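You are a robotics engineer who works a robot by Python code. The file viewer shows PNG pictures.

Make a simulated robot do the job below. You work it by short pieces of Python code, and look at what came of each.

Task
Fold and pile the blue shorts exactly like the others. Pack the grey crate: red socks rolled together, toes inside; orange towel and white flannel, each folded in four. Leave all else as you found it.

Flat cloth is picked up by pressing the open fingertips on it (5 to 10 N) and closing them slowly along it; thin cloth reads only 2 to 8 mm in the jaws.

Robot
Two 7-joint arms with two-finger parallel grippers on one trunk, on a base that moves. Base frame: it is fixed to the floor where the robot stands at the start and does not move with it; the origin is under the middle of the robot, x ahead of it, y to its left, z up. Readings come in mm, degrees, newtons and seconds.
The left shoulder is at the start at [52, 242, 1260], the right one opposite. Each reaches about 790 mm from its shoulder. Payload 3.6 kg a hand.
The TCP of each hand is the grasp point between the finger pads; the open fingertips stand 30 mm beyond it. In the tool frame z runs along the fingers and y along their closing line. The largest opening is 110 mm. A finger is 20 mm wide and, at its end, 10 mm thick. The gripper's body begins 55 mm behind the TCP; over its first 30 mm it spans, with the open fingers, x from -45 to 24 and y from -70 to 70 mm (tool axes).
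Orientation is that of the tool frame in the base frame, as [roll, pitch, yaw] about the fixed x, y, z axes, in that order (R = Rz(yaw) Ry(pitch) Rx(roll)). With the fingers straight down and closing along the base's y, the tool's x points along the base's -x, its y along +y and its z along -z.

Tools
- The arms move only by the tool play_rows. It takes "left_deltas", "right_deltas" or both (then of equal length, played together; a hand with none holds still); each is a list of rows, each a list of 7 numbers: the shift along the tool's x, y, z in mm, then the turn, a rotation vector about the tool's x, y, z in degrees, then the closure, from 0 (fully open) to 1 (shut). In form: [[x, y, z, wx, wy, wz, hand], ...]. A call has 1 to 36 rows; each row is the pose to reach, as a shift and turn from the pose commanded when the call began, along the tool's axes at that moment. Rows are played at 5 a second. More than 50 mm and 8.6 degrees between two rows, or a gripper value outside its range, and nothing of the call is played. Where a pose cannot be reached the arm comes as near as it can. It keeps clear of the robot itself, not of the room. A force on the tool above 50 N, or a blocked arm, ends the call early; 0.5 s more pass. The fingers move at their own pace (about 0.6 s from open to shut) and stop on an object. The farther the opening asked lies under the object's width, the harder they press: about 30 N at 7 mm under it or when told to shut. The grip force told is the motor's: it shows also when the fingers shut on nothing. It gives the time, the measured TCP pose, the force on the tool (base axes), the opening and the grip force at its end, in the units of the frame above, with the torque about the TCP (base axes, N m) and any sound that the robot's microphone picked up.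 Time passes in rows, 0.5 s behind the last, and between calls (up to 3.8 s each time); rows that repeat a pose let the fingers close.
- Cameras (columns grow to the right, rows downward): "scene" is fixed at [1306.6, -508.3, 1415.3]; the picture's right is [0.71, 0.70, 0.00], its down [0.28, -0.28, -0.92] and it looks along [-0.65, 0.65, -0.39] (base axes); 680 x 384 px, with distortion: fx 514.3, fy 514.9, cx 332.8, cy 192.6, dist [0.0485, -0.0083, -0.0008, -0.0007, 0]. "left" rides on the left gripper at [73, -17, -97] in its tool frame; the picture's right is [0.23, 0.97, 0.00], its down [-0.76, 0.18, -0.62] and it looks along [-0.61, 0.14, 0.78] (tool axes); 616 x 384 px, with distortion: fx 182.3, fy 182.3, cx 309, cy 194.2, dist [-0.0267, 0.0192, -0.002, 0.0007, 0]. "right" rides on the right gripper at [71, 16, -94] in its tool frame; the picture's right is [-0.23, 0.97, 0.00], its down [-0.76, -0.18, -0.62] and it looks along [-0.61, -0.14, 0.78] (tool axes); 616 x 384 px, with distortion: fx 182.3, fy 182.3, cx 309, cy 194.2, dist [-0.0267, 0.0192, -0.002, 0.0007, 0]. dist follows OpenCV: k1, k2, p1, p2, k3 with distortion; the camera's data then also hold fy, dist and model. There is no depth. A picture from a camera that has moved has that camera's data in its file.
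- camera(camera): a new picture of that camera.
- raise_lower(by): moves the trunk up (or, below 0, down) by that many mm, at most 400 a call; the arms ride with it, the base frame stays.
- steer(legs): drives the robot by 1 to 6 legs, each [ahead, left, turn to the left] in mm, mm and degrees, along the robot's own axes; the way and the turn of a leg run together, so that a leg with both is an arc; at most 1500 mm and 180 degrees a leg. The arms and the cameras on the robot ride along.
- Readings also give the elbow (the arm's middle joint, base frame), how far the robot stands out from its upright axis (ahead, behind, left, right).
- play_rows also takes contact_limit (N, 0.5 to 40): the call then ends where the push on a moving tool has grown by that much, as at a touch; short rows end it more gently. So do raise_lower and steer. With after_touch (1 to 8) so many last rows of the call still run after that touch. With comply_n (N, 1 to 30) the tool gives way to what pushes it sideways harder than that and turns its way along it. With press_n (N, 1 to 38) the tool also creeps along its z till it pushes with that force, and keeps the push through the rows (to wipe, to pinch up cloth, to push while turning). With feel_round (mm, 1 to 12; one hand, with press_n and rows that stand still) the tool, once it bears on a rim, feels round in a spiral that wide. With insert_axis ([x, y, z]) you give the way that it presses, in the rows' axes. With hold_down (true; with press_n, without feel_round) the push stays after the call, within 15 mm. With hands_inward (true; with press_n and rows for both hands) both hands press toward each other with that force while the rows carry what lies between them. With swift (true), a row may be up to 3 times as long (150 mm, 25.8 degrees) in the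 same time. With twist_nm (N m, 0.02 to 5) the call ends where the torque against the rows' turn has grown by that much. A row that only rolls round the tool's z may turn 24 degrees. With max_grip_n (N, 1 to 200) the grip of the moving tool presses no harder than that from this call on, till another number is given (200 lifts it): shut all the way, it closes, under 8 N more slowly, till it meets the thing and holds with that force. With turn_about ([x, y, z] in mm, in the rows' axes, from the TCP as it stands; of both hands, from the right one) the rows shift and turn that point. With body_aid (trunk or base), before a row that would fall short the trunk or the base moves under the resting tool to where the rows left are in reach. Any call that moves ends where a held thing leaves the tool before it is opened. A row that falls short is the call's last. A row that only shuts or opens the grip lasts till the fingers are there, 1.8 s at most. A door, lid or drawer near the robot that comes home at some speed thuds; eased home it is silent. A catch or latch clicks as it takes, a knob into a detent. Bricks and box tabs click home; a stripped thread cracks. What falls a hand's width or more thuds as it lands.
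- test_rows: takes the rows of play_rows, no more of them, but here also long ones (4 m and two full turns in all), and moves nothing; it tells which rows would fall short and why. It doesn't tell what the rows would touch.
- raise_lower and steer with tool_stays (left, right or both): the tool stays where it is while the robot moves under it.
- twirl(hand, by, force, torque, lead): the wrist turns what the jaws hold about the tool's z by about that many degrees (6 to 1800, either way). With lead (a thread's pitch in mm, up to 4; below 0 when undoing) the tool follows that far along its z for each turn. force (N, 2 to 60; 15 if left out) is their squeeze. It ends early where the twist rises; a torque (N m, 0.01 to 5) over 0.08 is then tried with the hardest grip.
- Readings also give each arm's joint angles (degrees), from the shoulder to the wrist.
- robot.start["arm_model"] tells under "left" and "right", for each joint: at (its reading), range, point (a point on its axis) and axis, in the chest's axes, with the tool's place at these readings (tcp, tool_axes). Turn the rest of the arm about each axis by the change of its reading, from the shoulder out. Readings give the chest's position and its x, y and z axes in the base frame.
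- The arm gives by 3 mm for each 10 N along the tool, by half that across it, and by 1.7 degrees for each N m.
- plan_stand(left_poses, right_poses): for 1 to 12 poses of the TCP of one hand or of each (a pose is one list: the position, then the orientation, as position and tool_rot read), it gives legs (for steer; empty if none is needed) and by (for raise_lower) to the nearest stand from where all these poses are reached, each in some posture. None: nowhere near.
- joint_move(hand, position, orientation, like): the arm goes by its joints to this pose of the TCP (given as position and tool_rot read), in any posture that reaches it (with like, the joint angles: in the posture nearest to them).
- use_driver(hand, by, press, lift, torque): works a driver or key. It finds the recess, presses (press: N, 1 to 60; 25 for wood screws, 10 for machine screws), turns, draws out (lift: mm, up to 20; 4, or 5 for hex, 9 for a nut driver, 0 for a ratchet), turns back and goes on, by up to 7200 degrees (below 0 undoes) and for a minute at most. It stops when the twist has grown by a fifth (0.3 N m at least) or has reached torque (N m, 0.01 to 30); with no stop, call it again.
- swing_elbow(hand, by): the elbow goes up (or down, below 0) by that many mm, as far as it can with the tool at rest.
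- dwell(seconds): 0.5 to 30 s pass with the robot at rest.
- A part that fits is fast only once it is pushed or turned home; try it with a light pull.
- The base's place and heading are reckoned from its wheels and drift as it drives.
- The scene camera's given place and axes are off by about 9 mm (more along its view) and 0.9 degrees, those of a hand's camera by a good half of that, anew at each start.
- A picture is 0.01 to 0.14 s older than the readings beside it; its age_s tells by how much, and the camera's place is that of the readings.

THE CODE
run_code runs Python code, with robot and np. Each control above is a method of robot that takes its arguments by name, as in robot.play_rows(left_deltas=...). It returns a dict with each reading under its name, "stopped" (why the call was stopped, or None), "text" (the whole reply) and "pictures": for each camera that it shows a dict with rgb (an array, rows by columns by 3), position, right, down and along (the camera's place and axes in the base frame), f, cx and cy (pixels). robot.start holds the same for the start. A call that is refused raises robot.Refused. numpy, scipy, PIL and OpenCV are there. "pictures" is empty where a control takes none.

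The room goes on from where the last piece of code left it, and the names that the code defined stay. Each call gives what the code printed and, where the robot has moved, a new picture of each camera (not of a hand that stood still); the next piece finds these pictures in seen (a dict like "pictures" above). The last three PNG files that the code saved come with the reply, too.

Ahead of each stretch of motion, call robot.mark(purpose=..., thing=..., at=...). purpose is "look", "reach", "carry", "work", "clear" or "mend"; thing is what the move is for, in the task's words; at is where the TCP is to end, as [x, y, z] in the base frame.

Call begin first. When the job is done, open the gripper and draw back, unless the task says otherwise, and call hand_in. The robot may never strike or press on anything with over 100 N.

Request:
begin()

```text
The code runs in /workdir/runs/start0.
t: 0.0
left_position: [362.3, 395.6, 1025.4]
left_tool_rot: [180.0, 0.4, 179.9]
left_wrist_force: [0.0, 0.0, 0.0]
left_torque: [0.0, 0.0, 0.0]
left_grip_width: 110.0
left_gripper_force: 0.1
left_joint angles: [38.6, 79.3, -36.9, 120.9, 117.1, -112.0, 73.4]
left_elbow: [113.0, 545.1, 1210.0]
right_position: [281.4, 48.6, 1000.3]
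right_tool_rot: [179.5, -0.1, -179.9]
right_wrist_force: [0.0, 0.0, 0.0]
right_torque: [0.0, 0.0, 0.0]
right_grip_width: 110.0
right_gripper_force: 0.0
right_joint angles: [89.2, 3.0, -98.6, 114.3, -130.4, 101.0, -99.1]
right_elbow: [363.1, -228.9, 1223.9]
trunk travel left (down, up): [-375.0, 388.0]
robot x, y, heading: [-0.5, -3.3, -0.4]
stands out: [430.0, 270.0, 620.0, 300.0]
chest position: [32.5, 0.2, 1261.4]
chest axes: [[0.996, 0.0, -0.0892], [0.0, 1.0, -0.0002], [0.0892, 0.0002, 0.996]]
at 0 s; pictures: scene, right, left
```

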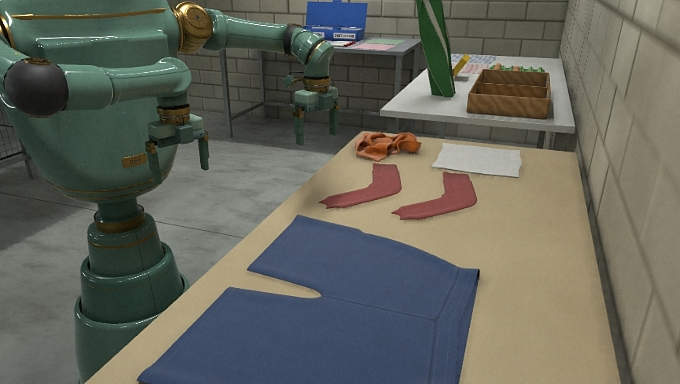

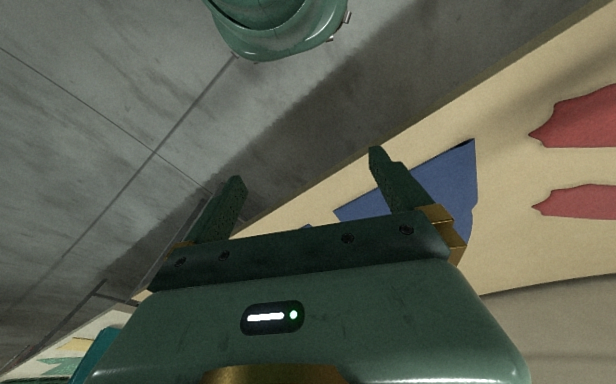

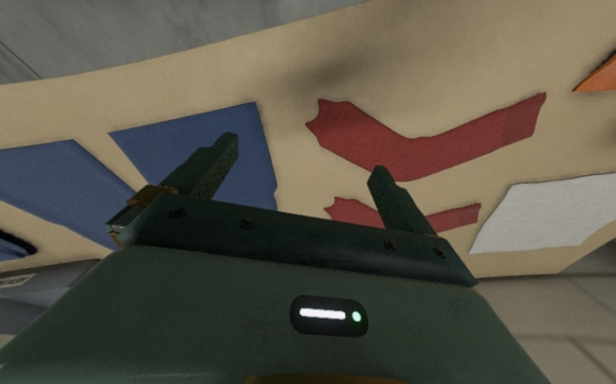

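```python
import numpy as np, cv2, json
from PIL import Image
print(robot.start.keys())
P=robot.start['pictures']
for k,v in P.items():
    print(k,{a:(b if a!='rgb' else b.shape) for a,b in v.items()})
    im=cv2.resize(v['rgb'],None,fx=2.5,fy=2.5,interpolation=cv2.INTER_CUBIC)
    Image.fromarray(im).save(f'{k}_big.png')
print(robot.start['arm_model'])
print(robot.start['text'])
print([m for m in dir(robot) if not m.startswith('_')])
```

```text
dict_keys(['stopped', 'text', 't', 'left_position', 'left_tool_rot', 'left_wrist_force', 'left_torque', 'left_grip_width', 'left_gripper_force', 'left_joint angles', 'left_elbow', 'right_position', 'right_tool_rot', 'right_wrist_force', 'right_torque', 'right_grip_width', 'right_gripper_force', 'right_joint angles', 'right_elbow', 'trunk travel left (down, up)', 'robot x, y, heading', 'stands out', 'chest position', 'chest axes', 'pictures', 'arm_model'])
scene {'position': array([1306.6, -508.3, 1415.3]), 'right': array([0.712 , 0.7022, 0.    ]), 'down': array([ 0.276 , -0.2798, -0.9195]), 'along': array([-0.6457,  0.6547, -0.3931]), 'f': 514.3, 'cx': 332.8, 'cy': 192.6, 'fy': 514.9, 'dist': array([ 0.0485, -0.0083, -0.0008, -0.0007,  0.    ]), 'model': 'radial', 'age_s': 0.094, 'rgb': (384, 680, 3)}
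right {'position': array([ 211. ,   64. , 1094.9]), 'right': array([0.2272, 0.9738, 0.0079]), 'down': array([ 0.7624, -0.1829,  0.6207]), 'along': array([ 0.6059, -0.135 , -0.784 ]), 'f': 182.3, 'cx': 309.0, 'cy': 194.2, 'fy': 182.3, 'dist': array([-0.0267,  0.0192, -0.002 ,  0.0007,  0.    ]), 'model': 'radial', 'age_s': 0.106, 'rgb': (384, 616, 3)}
left {'position': array([ 288.4,  378.4, 1121.7]), 'right': array([-0.2247,  0.9744, -0.0022]), 'down': array([0.7572, 0.1761, 0.6289]), 'along': array([ 0.6133,  0.1397, -0.7775]), 'f': 182.3, 'cx': 309.0, 'cy': 194.2, 'fy': 182.3, 'dist': array([-0.0267,  0.0192, -0.002 ,  0.0007,  0.    ]), 'model': 'radial', 'age_s': 0.09, 'rgb': (384, 616, 3)}
{'left': {'at': [38.64, 79.29, -36.91, 120.87, 117.14, -112.01, 73.39], 'range': [[-66.0, 170.0], [-23.0, 147.0], [-147.0, 147.0], [2.0, 144.0], [-164.0, 164.0], [-164.0, 164.0], [-172.0, 172.0]], 'point': [[19.5, 173.4, 0.3], [19.5, 241.4, 0.3], [30.3, 333.4, -13.3], [84.6, 544.7, -43.8], [175.5, 512.4, -36.9], [330.7, 394.9, -15.8], [336.0, 394.9, -70.6]], 'axis': [[0.0, -1.0, -0.0002], [0.7808, -0.0001, 0.6247], [-0.1161, -0.9826, 0.1449], [0.0219, -0.1484, -0.9887], [-0.7927, 0.6, -0.1076], [-0.8746, -0.247, 0.4172], [-0.0969, -0.0008, 0.9953]], 'slides': [False, False, False, False, False, False, False], 'tcp': [349.1, 395.0, -205.0], 'tool_axes': [[-0.9953, 0.001, -0.0969], [0.0009, 1.0, 0.0009], [0.0969, 0.0008, -0.9953]]}, 'right': {'at': [89.23, 2.96, -98.59, 114.33, -130.42, 101.0, -99.08], 'range': [[-66.0, 170.0], [-23.0, 147.0], [-147.0, 147.0], [2.0, 144.0], [-164.0, 164.0], [-164.0, 164.0], [-172.0, 172.0]], 'point': [[19.5, -174.0, 0.2], [19.5, -242.0, 0.2], [112.9, -246.8, -1.0], [332.5, -229.3, -8.3], [325.8, -133.9, -22.5], [254.0, 46.5, -48.2], [258.8, 47.0, -102.9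]], 'axis': [[0.0, -1.0, -0.0002], [-0.0131, 0.0002, -0.9999], [0.9986, -0.0516, -0.013], [0.0206, 0.1489, 0.9886], [-0.3667, 0.921, -0.1311], [-0.8082, 0.1398, -0.5721], [0.0879, 0.0095, -0.9961]], 'slides': [False, False, False, False, False, False, False], 'tcp': [270.7, 48.3, -237.4], 'tool_axes': [[-0.9961, -0.0018, -0.0879], [-0.0026, 1.0, 0.0093], [0.0879, 0.0095, -0.9961]]}}
t: 0.0
left_position: [362.3, 395.6, 1025.4]
left_tool_rot: [180.0, 0.4, 179.9]
left_wrist_force: [0.0, 0.0, 0.0]
left_torque: [0.0, 0.0, 0.0]
left_grip_width: 110.0
left_gripper_force: 0.1
left_joint angles: [38.6, 79.3, -36.9, 120.9, 117.1, -112.0, 73.4]
left_elbow: [113.0, 545.1, 1210.0]
right_position: [281.4, 48.6, 1000.3]
right_tool_rot: [179.5, -0.1, -179.9]
right_wrist_force: [0.0, 0.0, 0.0]
right_torque: [0.0, 0.0, 0.0]
right_grip_width: 110.0
right_gripper_force: 0.0
right_joint angles: [89.2, 3.0, -98.6, 114.3, -130.4, 101.0, -99.1]
right_elbow: [363.1, -228.9, 1223.9]
trunk travel left (down, up): [-375.0, 388.0]
robot x, y, heading: [-0.5, -3.3, -0.4]
stands out: [430.0, 270.0, 620.0, 300.0]
chest position: [32.5, 0.2, 1261.4]
chest axes: [[0.996, 0.0, -0.0892], [0.0, 1.0, -0.0002], [0.0892, 0.0002, 0.996]]
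['Refused', 'start']
at 0 s; pictures: scene_big.png, right_big.png, left_big.png
```

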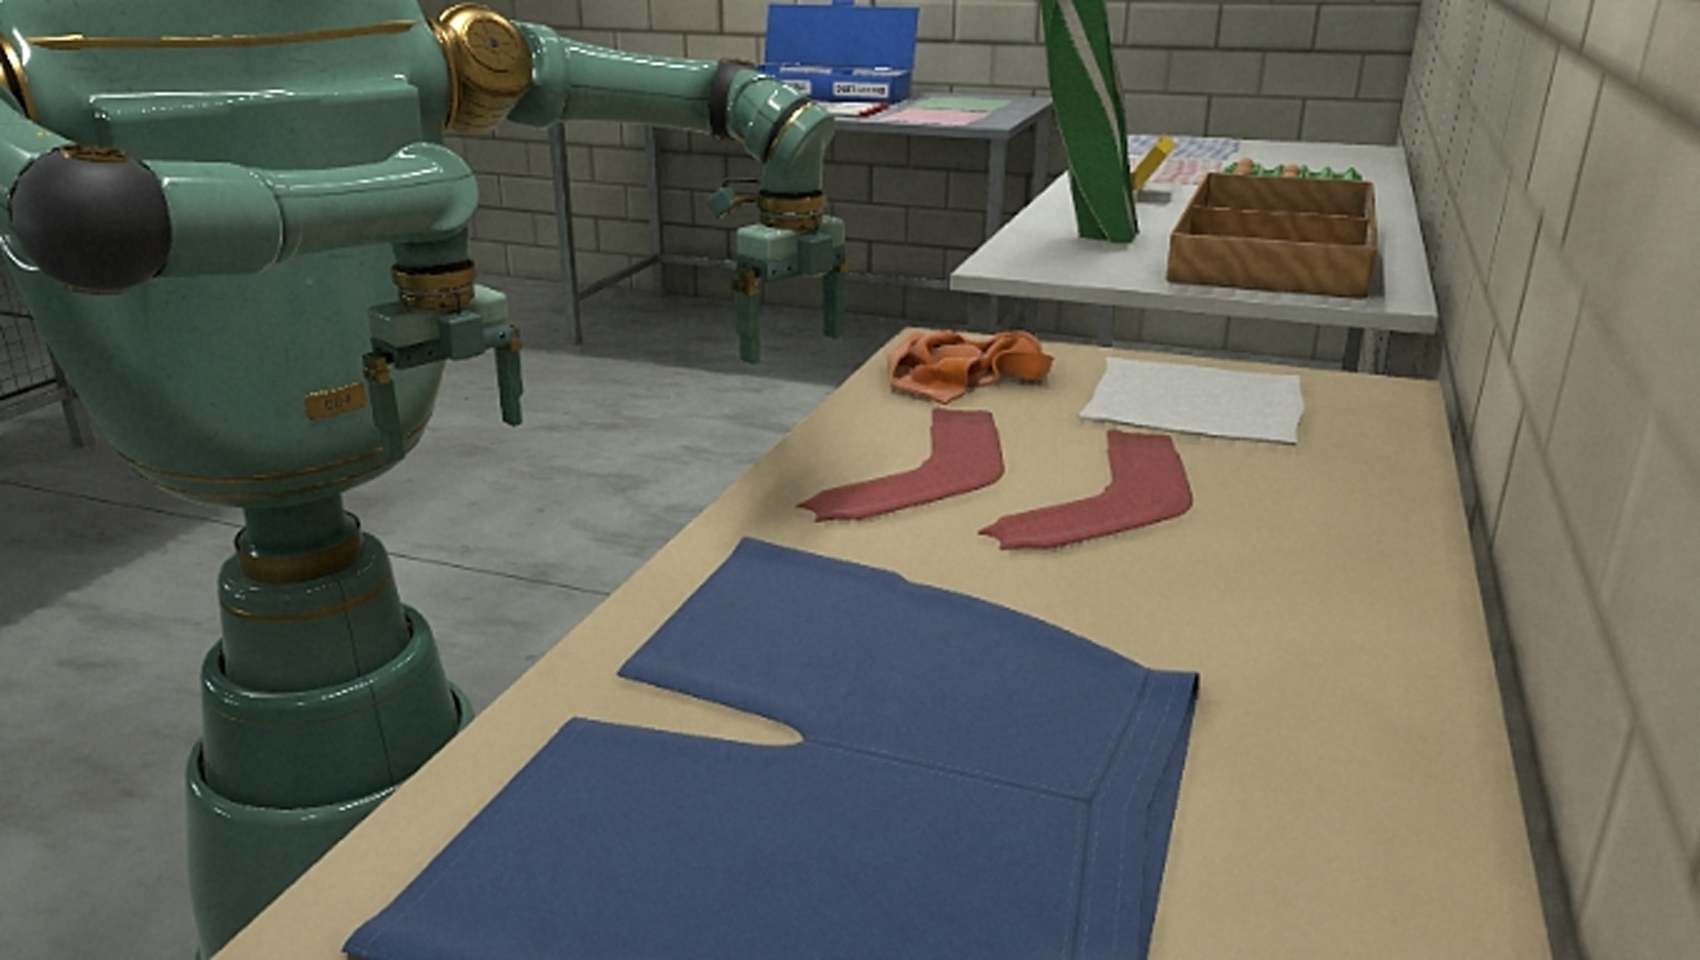

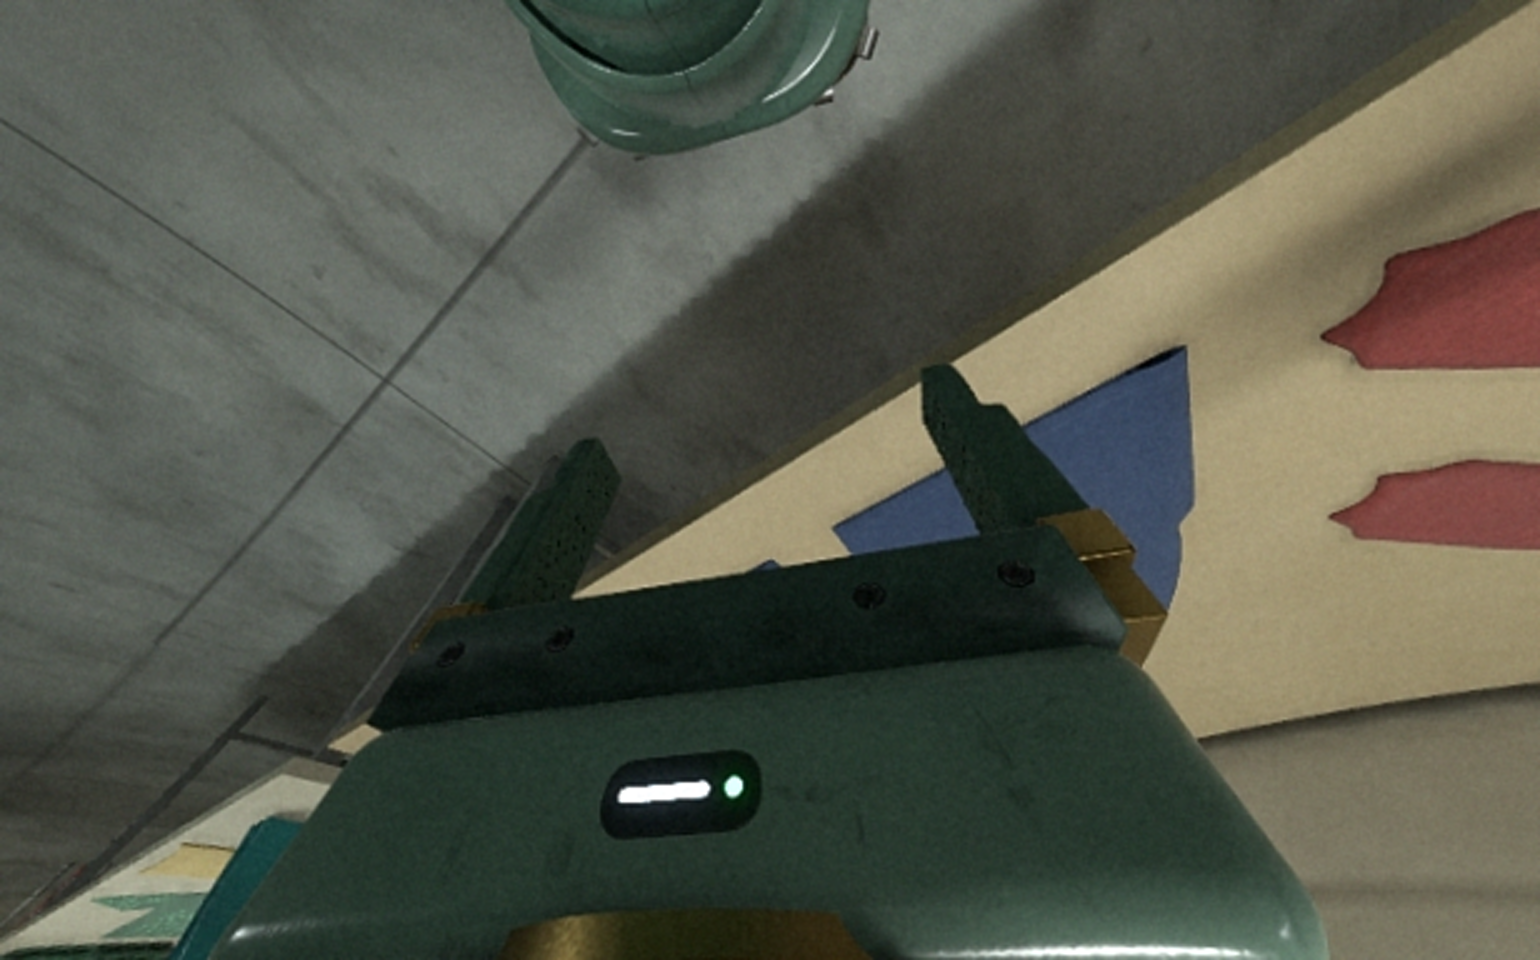

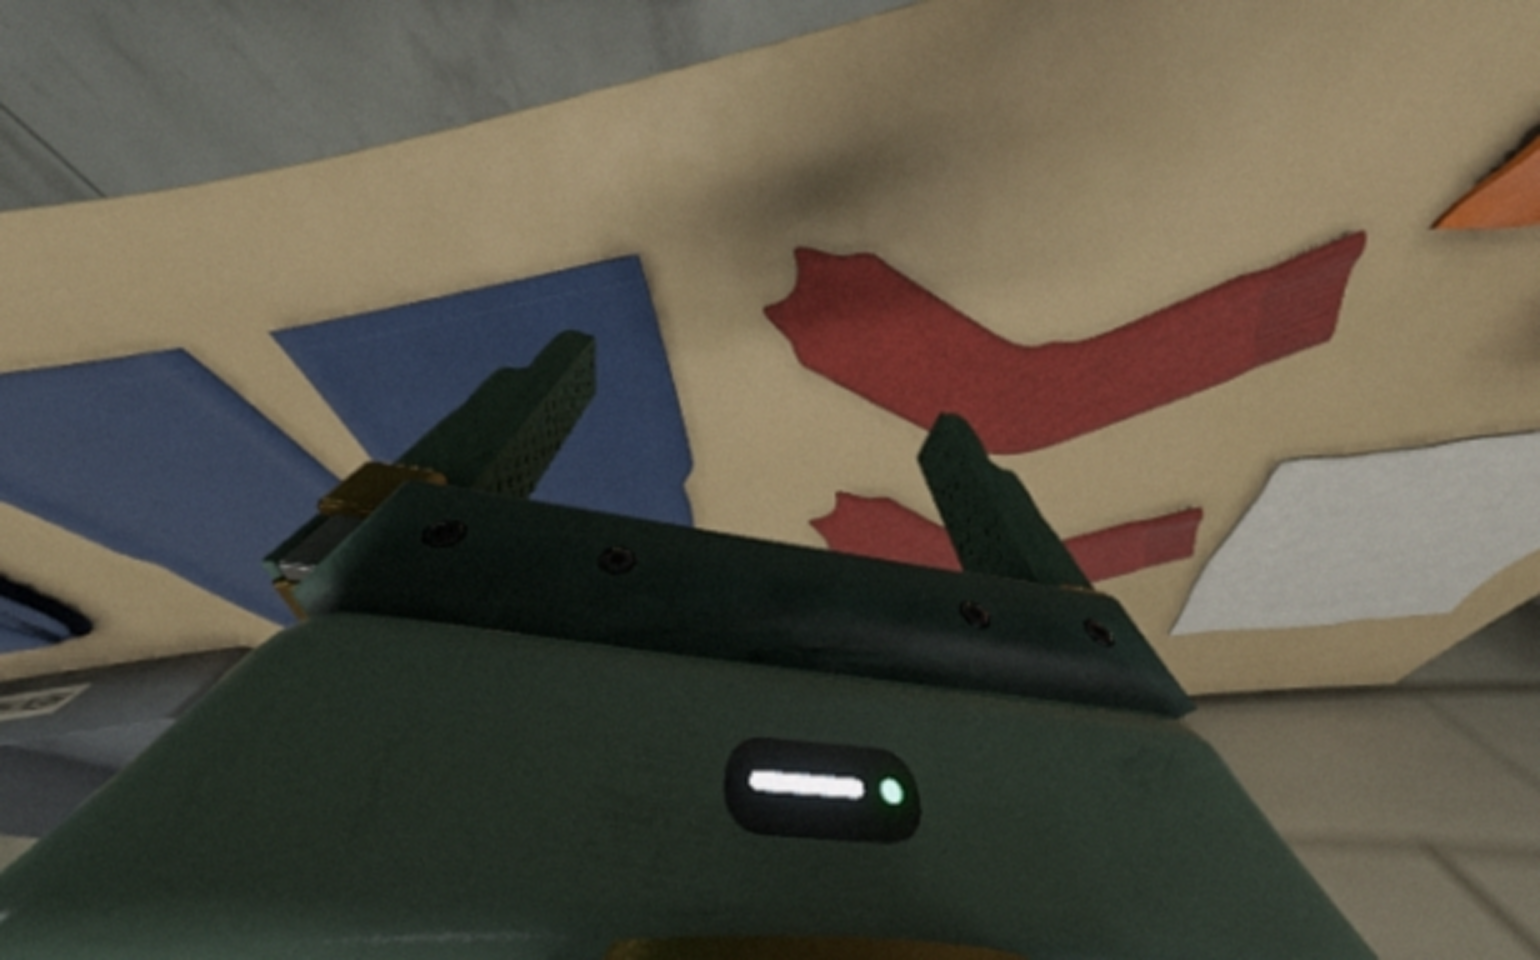

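```python
from scipy.spatial.transform import Rotation as Rot, Slerp
def Kmat(c): return np.array([[c['f'],0,c['cx']],[0,c.get('fy',c['f']),c['cy']],[0,0,1.]])
def Rc(c):
    M=np.array([c['right'],c['down'],c['along']],float)
    u,s,vt=np.linalg.svd(M); return u@vt
def ray(c,uv):
    uv=np.array(uv,float).reshape(-1,1,2)
    n=cv2.undistortPointsIter(uv,Kmat(c),np.array(c['dist'],float),None,None,(cv2.TERM_CRITERIA_COUNT|cv2.TERM_CRITERIA_EPS,100,1e-9)).reshape(-1,2)
    d=np.c_[n,np.ones(len(n))]@Rc(c)
    return d/np.linalg.norm(d,axis=1,keepdims=True)
def onz(c,uv,z):
    d=ray(c,uv); p=np.array(c['position'],float)
    t=(z-p[2])/d[:,2]
    r=p+d*t[:,None]
    return r[0] if len(r)==1 else r
def proj(c,X):
    X=np.array(X,float).reshape(-1,3)
    q=(X-np.array(c['position']))@Rc(c).T
    z=q[:,2]; zz=np.where(z>1e-3,z,1e-3)
    x=q[:,0]/zz; y=q[:,1]/zz
    k1,k2,p1,p2,k3=c['dist']
    r2=x*x+y*y; f=1+k1*r2+k2*r2*r2+k3*r2**3
    xd=x*f+2*p1*x*y+p2*(r2+2*x*x); yd=y*f+p1*(r2+2*y*y)+2*p2*x*y
    u=c['f']*xd+c['cx']; v=c.get('fy',c['f'])*yd+c['cy']
    bad=(z<=1e-3)|(r2>(6 if c['f']<300 else 1.2))
    u[bad]=-1e4; v[bad]=-1e4
    return np.c_[u,v]
def tri(obs):
    A=np.zeros((3,3)); b=np.zeros(3)
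    for c,uv in obs:
        d=ray(c,uv)[0]; M=np.eye(3)-np.outer(d,d); A+=M; b+=M@np.array(c['position'])
    X=np.linalg.solve(A,b)
    return X,[np.round(proj(c,X)[0]-np.array(uv),1) for c,uv in obs]
S0,L0,R0=P['scene'],P['left'],P['right']
def b(u,v): return ((u+.5)/2.5-.5,(v+.5)/2.5-.5)
for name,obs in {
 'hem outer L':[(S0,b(744,537)),(L0,b(639,255)),(R0,b(1187,346))],
 'hem inner L':[(S0,b(617,674)),(L0,b(270,332)),(R0,b(832,528))],
 'hem inner R':[(S0,b(573,717)),(L0,b(182,348)),(R0,b(772,560))],
 'toe1':[(S0,b(797,506)),(L0,b(764,311)),(R0,b(1320,337))],
 'toe2':[(S0,b(978,532)),(L0,b(810,522)),(R0,b(1328,517))],
 'cuff1':[(S0,b(933,409)),(L0,b(1365,232))],
 'fl':[(S0,b(1079,417)),(L0,b(1280,463))],
 'fl2':[(S0,b(1297,443)),(L0,b(1171,634))],
}.items():
    X,e=tri(obs); print(name,X.round(1),e)
```

```text
hem outer L [373.1 305.4 818. ] [array([0.5, 2.1]), array([-4.7,  1.2]), array([ 7.7, -3.6])]
hem inner L [483.2  56.6 810.3] [array([0.5, 0.7]), array([-3.8,  0.8]), array([ 1. , -1.6])]
hem inner R [510.6  -5.8 809.4] [array([1.8, 0.1]), array([-3.6,  0.3]), array([-0.4, -1.4])]
toe1 [382.1 380.6 829.3] [array([1.9, 3.3]), array([-7.9, -1.8]), array([18.9, -4.4])]
toe2 [558.7 465.7 826.5] [array([-0.5,  3.9]), array([-3.6,  1.1]), array([13. , -0.4])]
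cuff1 [269.4 725.  828.1] [array([-1.7,  1.7]), array([5. , 3.7])]
fl [415.8 850.2 818.7] [array([-1.6,  2.6]), array([4.7, 3.5])]
fl2 [659.7 970.3 813.2] [array([-1.6,  3.3]), array([3.3, 3.4])]
at 0 s; pictures: none, as the robot has not moved
```

```python
def ortho(c,z,x0,x1,y0,y1,s=1.0,T=None,grid=100):
    # picture: up = +x (of frame T), left = +y
    xs=np.arange(x1,x0,-1/s); ys=np.arange(y1,y0,-1/s)
    XX,YY=np.meshgrid(xs,ys,indexing='ij')
    Pn=np.c_[XX.ravel(),YY.ravel(),np.full(XX.size,z)]
    if T is not None: Pn=T(Pn)
    uv=proj(c,Pn).reshape(XX.shape+(2,)).astype(np.float32)
    im=cv2.remap(c['rgb'],uv[...,0],uv[...,1],cv2.INTER_CUBIC,borderMode=cv2.BORDER_CONSTANT)
    im=np.ascontiguousarray(im)
    if grid:
        ov=im.copy()
        for x in np.arange(np.ceil(x0/grid)*grid,x1,grid):
            r=int(round((x1-x)*s)); cv2.line(ov,(0,r),(im.shape[1],r),(255,255,0),1); cv2.putText(im,str(int(x)),(2,r-2),0,0.45,(0,255,255),1);cv2.putText(ov,str(int(x)),(2,r-2),0,0.45,(0,255,255),1)
        for y in np.arange(np.ceil(y0/grid)*grid,y1,grid):
            q=int(round((y1-y)*s)); cv2.line(ov,(q,0),(q,im.shape[0]),(255,255,0),1); cv2.putText(im,str(int(y)),(q+2,12),0,0.45,(0,255,255),1);cv2.putText(ov,str(int(y)),(q+2,12),0,0.45,(0,255,255),1)
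        im=cv2.addWeighted(im,0.72,ov,0.28,0)
    return im
def save(n,im): Image.fromarray(im).save(n+'.png')
for k in P: save('o_'+k,ortho(P[k],812,-100,1500,-1100,1400,0.6))
```

```text
at 0 s; pictures: o_scene.png, o_right.png, o_left.png
```

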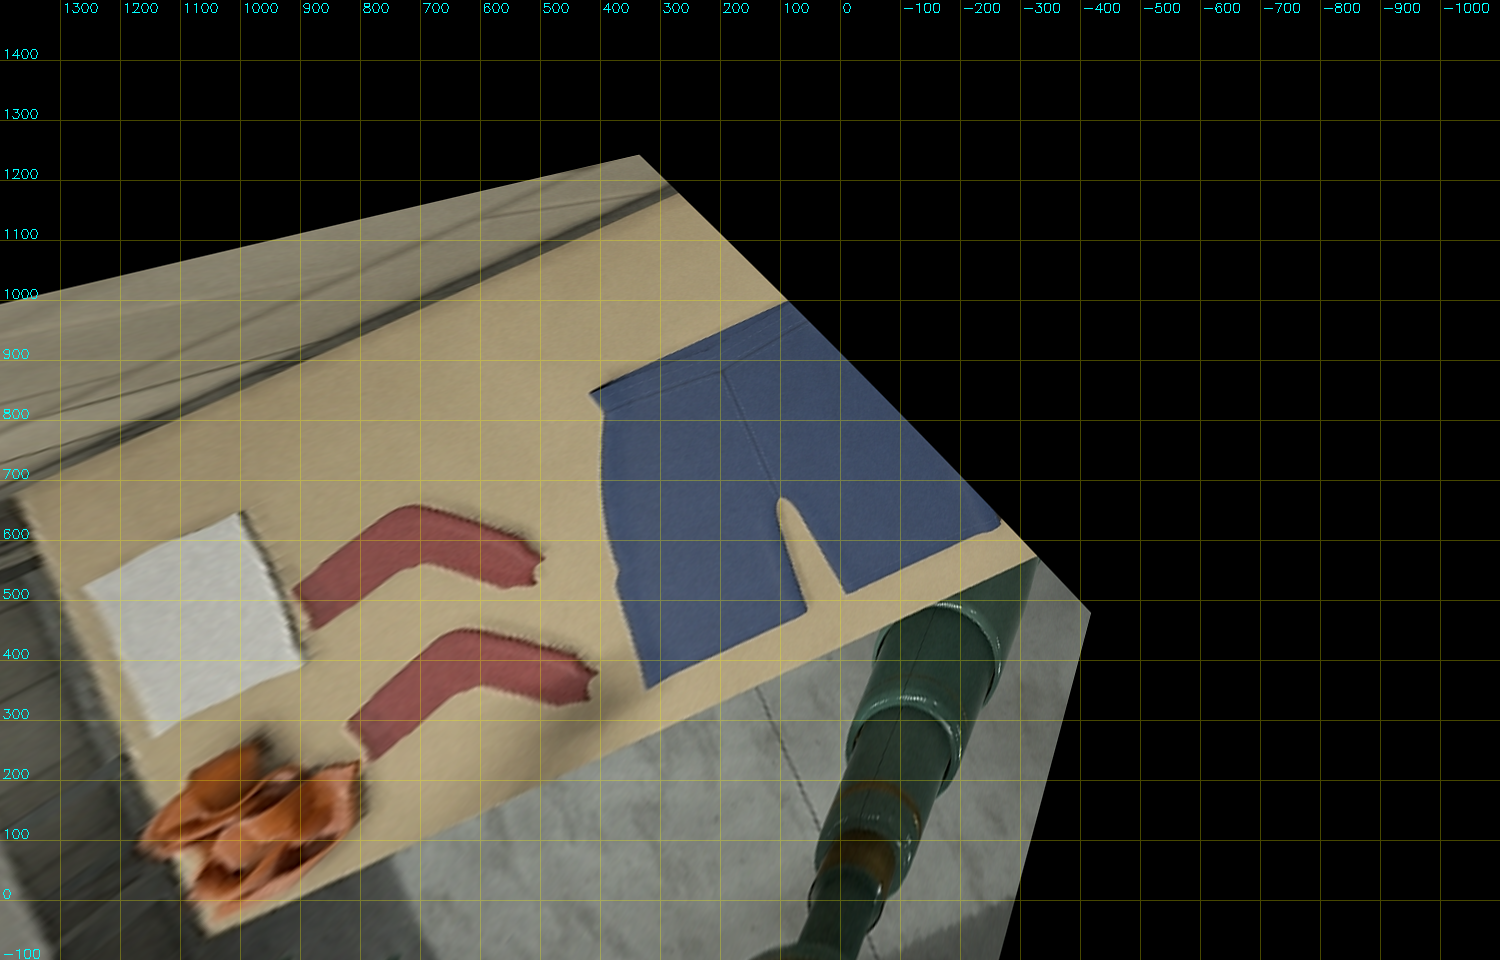

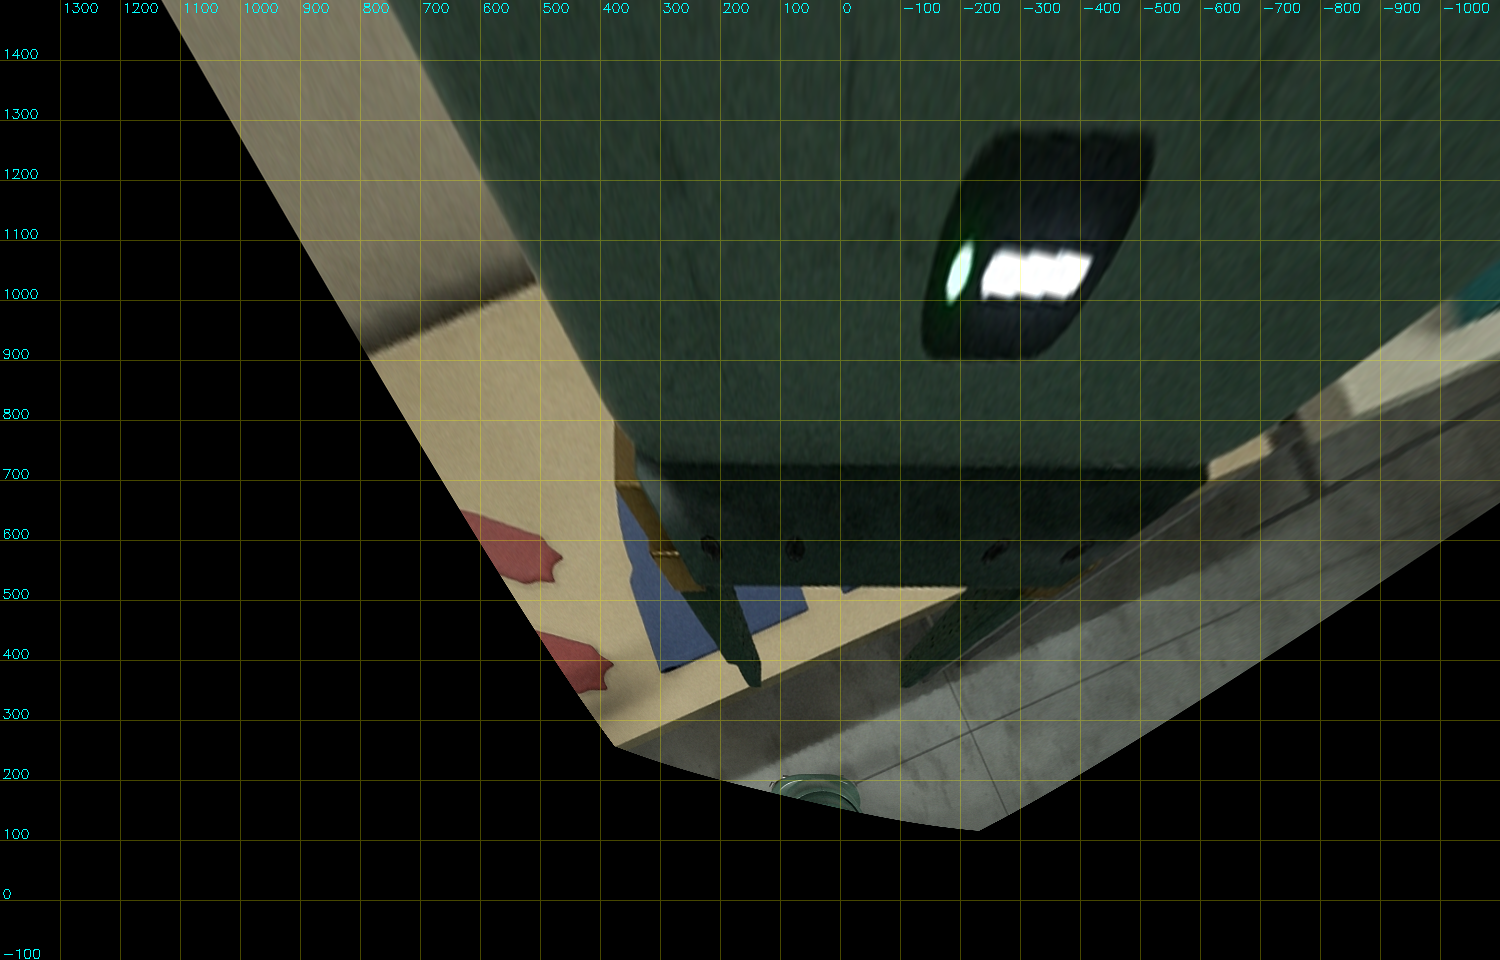

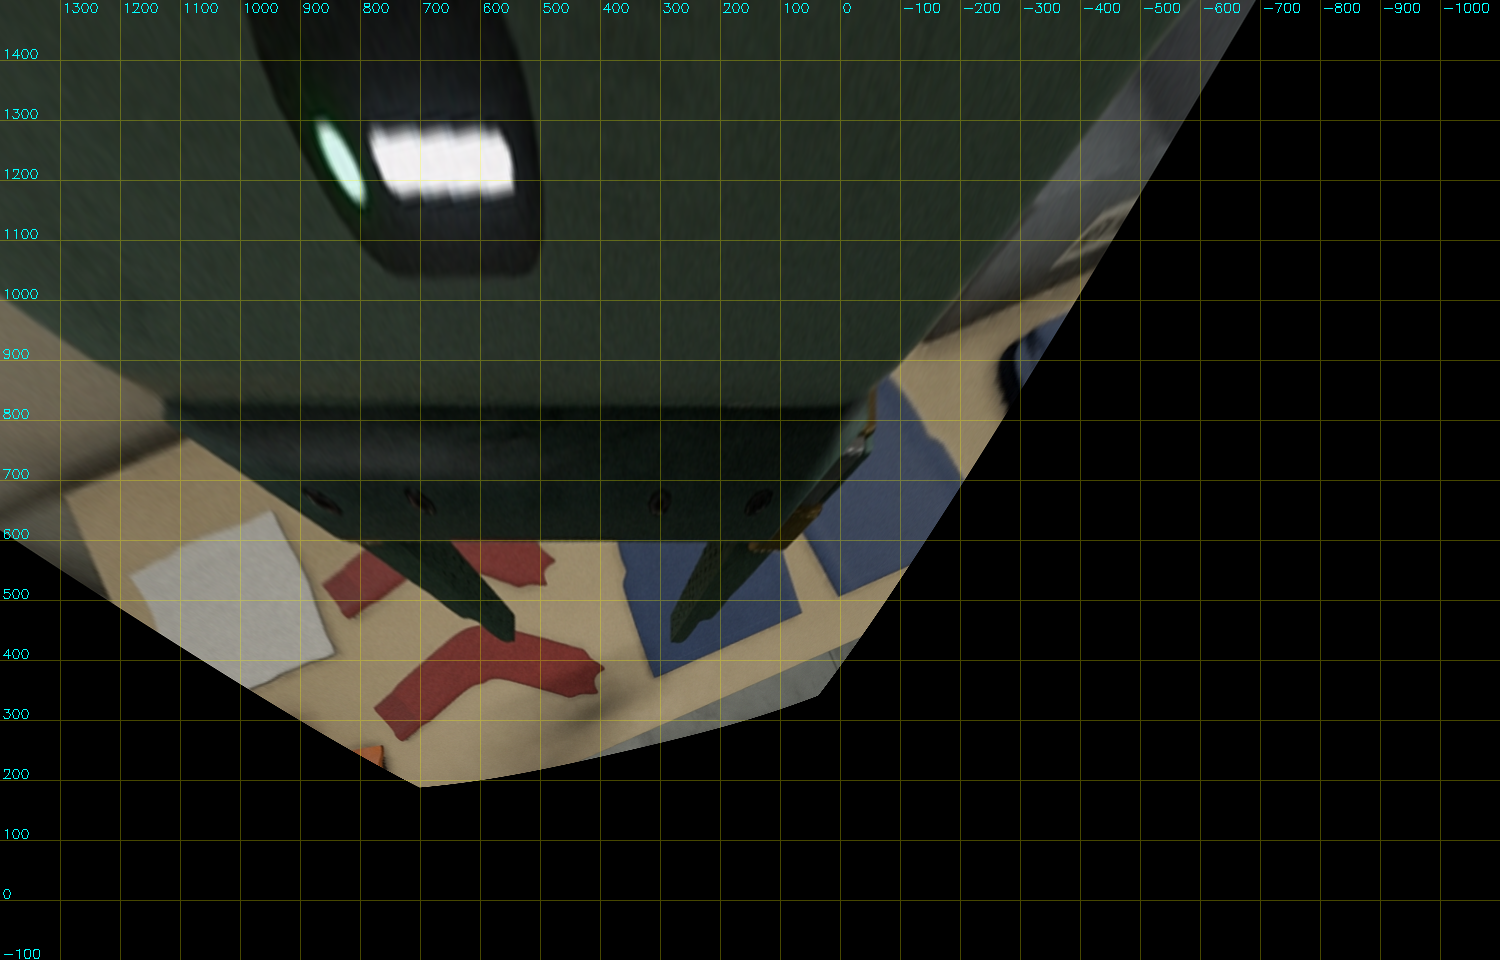

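```python
TH=np.radians(24.7)
def Rz(a): c,s=np.cos(a),np.sin(a); return np.array([[c,-s,0],[s,c,0],[0,0,1.]])
RT=Rz(TH)
def t2b(p): return np.array(p,float)@RT.T
def b2t(p): return np.array(p,float)@RT
ZT=815.
def tview(c,u0,u1,v0,v1,s=1.0,z=None,grid=100): return ortho(c,ZT if z is None else z,u0,u1,v0,v1,s,T=t2b,grid=grid)
DOWN=np.diag([-1.,1,-1])
def ori(yaw=0,pitch=0,roll=0):
    # table frame; yaw about z; pitch>0: fingers lean to point ahead (+u before yaw); roll>0: fingers point to the left (+v before yaw)
    return Rz(np.radians(yaw))@Rot.from_euler('x',roll,degrees=True).as_matrix()@Rot.from_euler('y',-pitch,degrees=True).as_matrix()@DOWN
def rpy(Rb): return Rot.from_matrix(Rb).as_euler('xyz',degrees=True)
ST=dict(robot.start)
def upd(r):
    for k,v in r.items():
        if k!='pictures': ST[k]=v
    return r
def pose(h):
    return b2t(ST[h+'_position']), RT.T@Rot.from_euler('xyz',ST[h+'_tool_rot'],degrees=True).as_matrix()
print(ori(0,30)[:,2],ori(0,0,30)[:,2])
# reach tests in the robot's present frame
def row_to(h,pb,Rb,g=0):
    p0=np.array(ST[h+'_position']); R0_=Rot.from_euler('xyz',ST[h+'_tool_rot'],degrees=True).as_matrix()
    return list(R0_.T@(np.array(pb)-p0))+list(Rot.from_matrix(R0_.T@Rb).as_rotvec(degrees=True))+[g]
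for x in (550,650,700,750,800,850):
    r=robot.test_rows(left_deltas=[row_to('left',[x,240,845],ori())])
    print(x,r['text'][:400])
print(robot.plan_stand(left_poses=[[850,240,845,180,0,180],[380,240,845,180,0,180]])['text'])
```

```text
[ 0.5        0.        -0.8660254] [ 0.         0.5       -0.8660254]
550 every row is in reach
650 left hand would fall short: row 1 (row 1: the arm is stretched; short by 40.0 mm and 0.0 degrees; the last pose is in reach with the trunk moved by -150.0 mm; with body_aid the robot looks for a place from which the rows are in reach)
700 left hand would fall short: row 1 (row 1: the arm is stretched; short by 91.0 mm and 0.0 degrees; the last pose is in reach with the trunk moved by -250.0 mm; with body_aid the robot looks for a place from which the rows are in reach)
750 left hand would fall short: row 1 (row 1: the arm is stretched; short by 141.0 mm and 0.0 degrees; the last pose is in reach with the trunk moved by -300.0 mm; with body_aid the robot looks for a place from which the rows are in reach)
800 left hand would fall short: row 1 (row 1: the arm is stretched; short by 191.0 mm and 0.0 degrees; no clear posture reaches the last pose from here; it does with the base 100.0 mm ahead and 0.0 to the left and the trunk moved by -300.0; with body_aid the robot looks for a place from which the rows are in reach)
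850 left hand would fall short: row 1 (row 1: the arm is stretched; short by 240.0 mm and 0.0 degrees; no clear posture reaches the last pose from here; it does with the base 200.0 mm ahead and 0.0 to the left and the trunk moved by -150.0; with body_aid the robot looks for a place from which the rows are in reach)
legs: [[375.0, -225.0, 0.0]]
by: -100.0
at 0 s; pictures: scene
```

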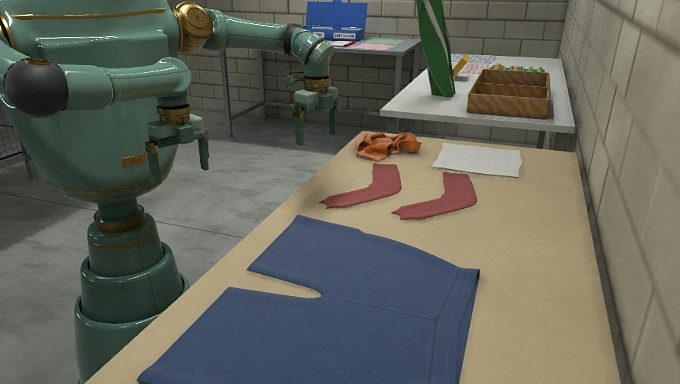

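```python
import re
def short(r):
    t=r['text']
    if 'every row' in t: return 'ok'
    m=re.search(r'short by ([\d.]+) mm and ([\d.]+)',t); w=re.search(r'row \d+: ([^;]*);',t); k=re.search(r'trunk moved by (-?[\d.]+)',t)
    return f"{w.group(1) if w else ''} {m.group(1) if m else ''}/{m.group(2) if m else ''} T{k.group(1) if k else ''}"
for pit in (0,20,30,45):
  for x in (220,260,300,340,650,700,750,800):
    if x<400 and pit>20: continue
    out=[]
    for y in (0,150,300):
        r=robot.test_rows(left_deltas=[row_to('left',[x,y,845],ori(0,pit))]); out.append(short(r))
    print(pit,x,out)
```

```text
0 220 ['the arm would meet the other arm 180.0/0.0 T50.0', 'ok', 'ok']
0 260 ['the arm would meet the other arm 175.0/0.0 T100.0', 'the arm would meet the other arm 22.0/0.0 T100.0', 'ok']
0 300 ['the arm would meet the other arm 157.0/0.0 T100.0', 'the arm would meet the other arm 10.0/0.0 T-100.0', 'ok']
0 340 ['the arm would meet the other arm 142.0/0.0 T100.0', 'ok', 'ok']
0 650 ['the arm is stretched 94.0/0.0 T-300.0', 'the arm is stretched 48.0/0.0 T-200.0', 'the arm is stretched 42.0/0.0 T-150.0']
0 700 ['the arm is stretched 144.0/0.0 T-300.0', 'the arm is stretched 101.0/0.0 T-300.0', 'the arm is stretched 92.0/0.0 T-300.0']
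0 750 ['the arm is stretched 193.0/0.0 T-300.0', 'the arm is stretched 153.0/0.0 T-300.0', 'the arm is stretched 141.0/0.0 T-300.0']
0 800 ['the arm is stretched 241.0/0.0 T-300.0', 'the arm is stretched 202.0/0.0 T-300.0', 'the arm is stretched 190.0/0.0 T-300.0']
20 220 ['the arm would meet the other arm 144.0/6.0 T100.0', 'ok', 'ok']
20 260 ['the arm would meet the other arm 175.0/8.0 T50.0', 'ok', 'ok']
20 300 ['the arm would meet the other arm 174.0/8.0 T100.0', 'ok', 'ok']
20 340 ['the arm would meet the other arm 163.0/8.0 T100.0', 'the arm would meet the other arm 15.0/1.0 T-100.0', 'ok']
20 650 ['the arm would meet the other arm 37.0/1.0 T-150.0', 'ok', 'ok']
20 700 ['the arm is stretched 88.0/3.0 T-250.0', 'the arm is stretched 41.0/2.0 T-150.0', 'the arm is stretched 35.0/2.0 T-150.0']
20 750 ['the arm is stretched 141.0/4.0 T-250.0', 'the arm is stretched 97.0/4.0 T-250.0', 'the arm is stretched 90.0/4.0 T-250.0']
20 800 ['the arm is stretched 193.0/6.0 T-300.0', 'the arm is stretched 153.0/5.0 T-250.0', 'the arm is stretched 145.0/6.0 T-250.0']
30 650 ['the arm would meet the other arm 24.0/1.0 T-100.0', 'ok', 'ok']
30 700 ['the arm is stretched 63.0/3.0 T-200.0', 'the arm is stretched 13.0/1.0 T-100.0', 'the arm is stretched 8.0/1.0 T-100.0']
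30 750 ['the arm is stretched 116.0/6.0 T-300.0', 'the arm is stretched 71.0/4.0 T-200.0', 'the arm is stretched 65.0/4.0 T-200.0']
30 800 ['the arm is stretched 169.0/8.0 T-300.0', 'the arm is stretched 128.0/7.0 T-300.0', 'the arm is stretched 120.0/7.0 T-300.0']
45 650 ['ok', 'ok', 'ok']
45 700 ['the arm would meet the other arm 44.0/4.0 T-150.0', 'ok', 'ok']
45 750 ['the arm is stretched 86.0/7.0 T-200.0', 'the arm is stretched 40.0/4.0 T-150.0', 'the arm is stretched 35.0/4.0 T-150.0']
45 800 ['the arm is stretched 138.0/10.0 T-300.0', 'the arm is stretched 95.0/8.0 T-200.0', 'the arm is stretched 90.0/8.0 T-200.0']
at 0 s; pictures: scene
```

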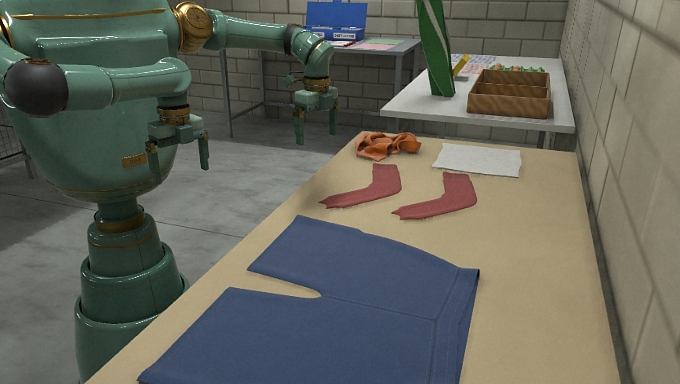

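```python
def base_t():
    x,y,h=ST['robot x, y, heading']; p=b2t([x,y,0]); return p[0],p[1],h-np.degrees(TH)
def leg_to(u,v,head=0):
    x,y,h=ST['robot x, y, heading']; tgt=t2b([u,v,0]); d=Rz(-np.radians(h))@(tgt-np.array([x,y,0]))
    th=np.radians(head+np.degrees(TH)-h)
    if abs(th)<1e-4: V=np.eye(2)
    else: V=np.array([[np.sin(th)/th,-(1-np.cos(th))/th],[(1-np.cos(th))/th,np.sin(th)/th]])
    a=np.linalg.solve(V,d[:2]); return [float(a[0]),float(a[1]),float(np.degrees(th))]
def rep(r=None):
    if r is not None:
        upd(r); 
        print('stopped:',r.get('stopped'),'t',r.get('t'), [l for l in r['text'].split('\n') if not re.match(r'(t|left_|right_|trunk|robot x|stands|chest)',l)])
    for h in ('left','right'):
        p,R=pose(h); print(h,p.round(1),'z',R[:,2].round(2),'y',R[:,1].round(2),'F',b2t(ST[h+'_wrist_force']).round(1),'w',ST[h+'_grip_width'],'gf',ST[h+'_gripper_force'],'J',ST[h+'_joint angles'])
    print('base',np.round(base_t(),1),'chest',b2t(ST['chest position']).round(0),ST['trunk travel left (down, up)'])
lg=leg_to(200,-230); print(lg)
robot.mark(purpose='reach',thing='blue shorts',at=list(t2b([480,-180,1000])))
r=robot.steer(legs=[lg]); rep(r)
```

```text
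[248.3629901189455, -179.35616319584847, 25.099999999999998]
stopped: None t 3.3 []
left [ 564.8  175.  1025.4] z [ 0.01  0.   -1.  ] y [-0.02  1.    0.  ] F [-0.2  0.2  0. ] w 110.0 gf 0.0 J [38.7, 79.2, -36.9, 120.9, 117.2, -112.1, 73.5]
right [ 490.3 -173.1 1000. ] z [-0.    0.01 -1.  ] y [-0.02  1.    0.01] F [ 0.2 -0.2  0. ] w 110.0 gf 0.0 J [89.2, 3.0, -98.6, 114.3, -130.4, 101.0, -99.2]
base [ 208.9 -226.7    1.1] chest [ 242. -226. 1261.] [-375.0, 388.0]
at 3 s; pictures: scene, right, left
```

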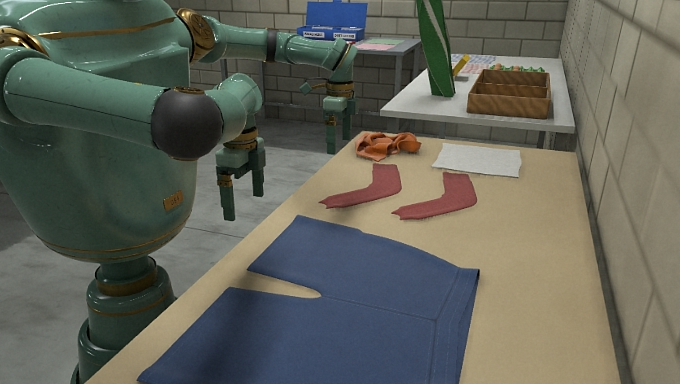

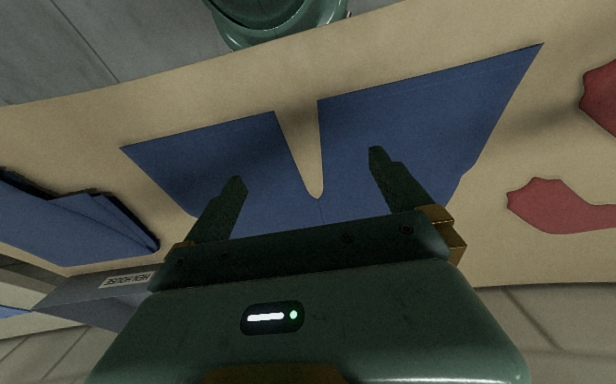

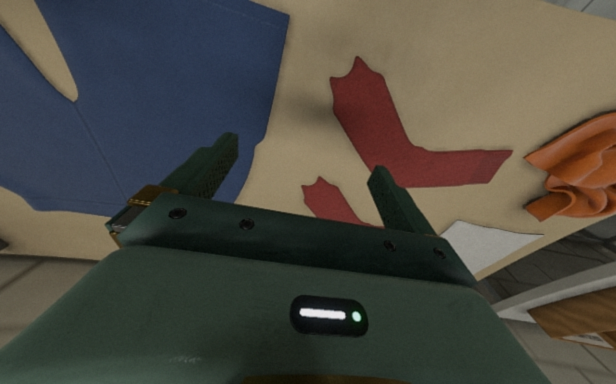

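```python
LOG={}
def keep(name,pics=None):
    LOG[name]=dict(pics if pics is not None else seen); return LOG[name]
keep('start',P); A=keep('a1')
def big(c,n,f=2.5,box=None,flip=None,gain=1.0):
    im=c['rgb']
    if box: im=im[box[1]:box[3],box[0]:box[2]]
    im=cv2.resize(im,None,fx=f,fy=f,interpolation=cv2.INTER_CUBIC)
    if gain!=1: im=(255*(im/255.)**(1/gain)).astype(np.uint8)
    if flip: im=im[::-1,::-1]
    save(n,np.ascontiguousarray(im))
save('r',tview(A['right'],300,1250,-1050,450,1.0))
save('l',tview(A['left'],300,1250,-550,950,1.0))
big(A['right'],'rb',5,(0,130,260,350),flip=True,gain=1.4)
```

```text
at 3 s; pictures: r.png, l.png, rb.png
```

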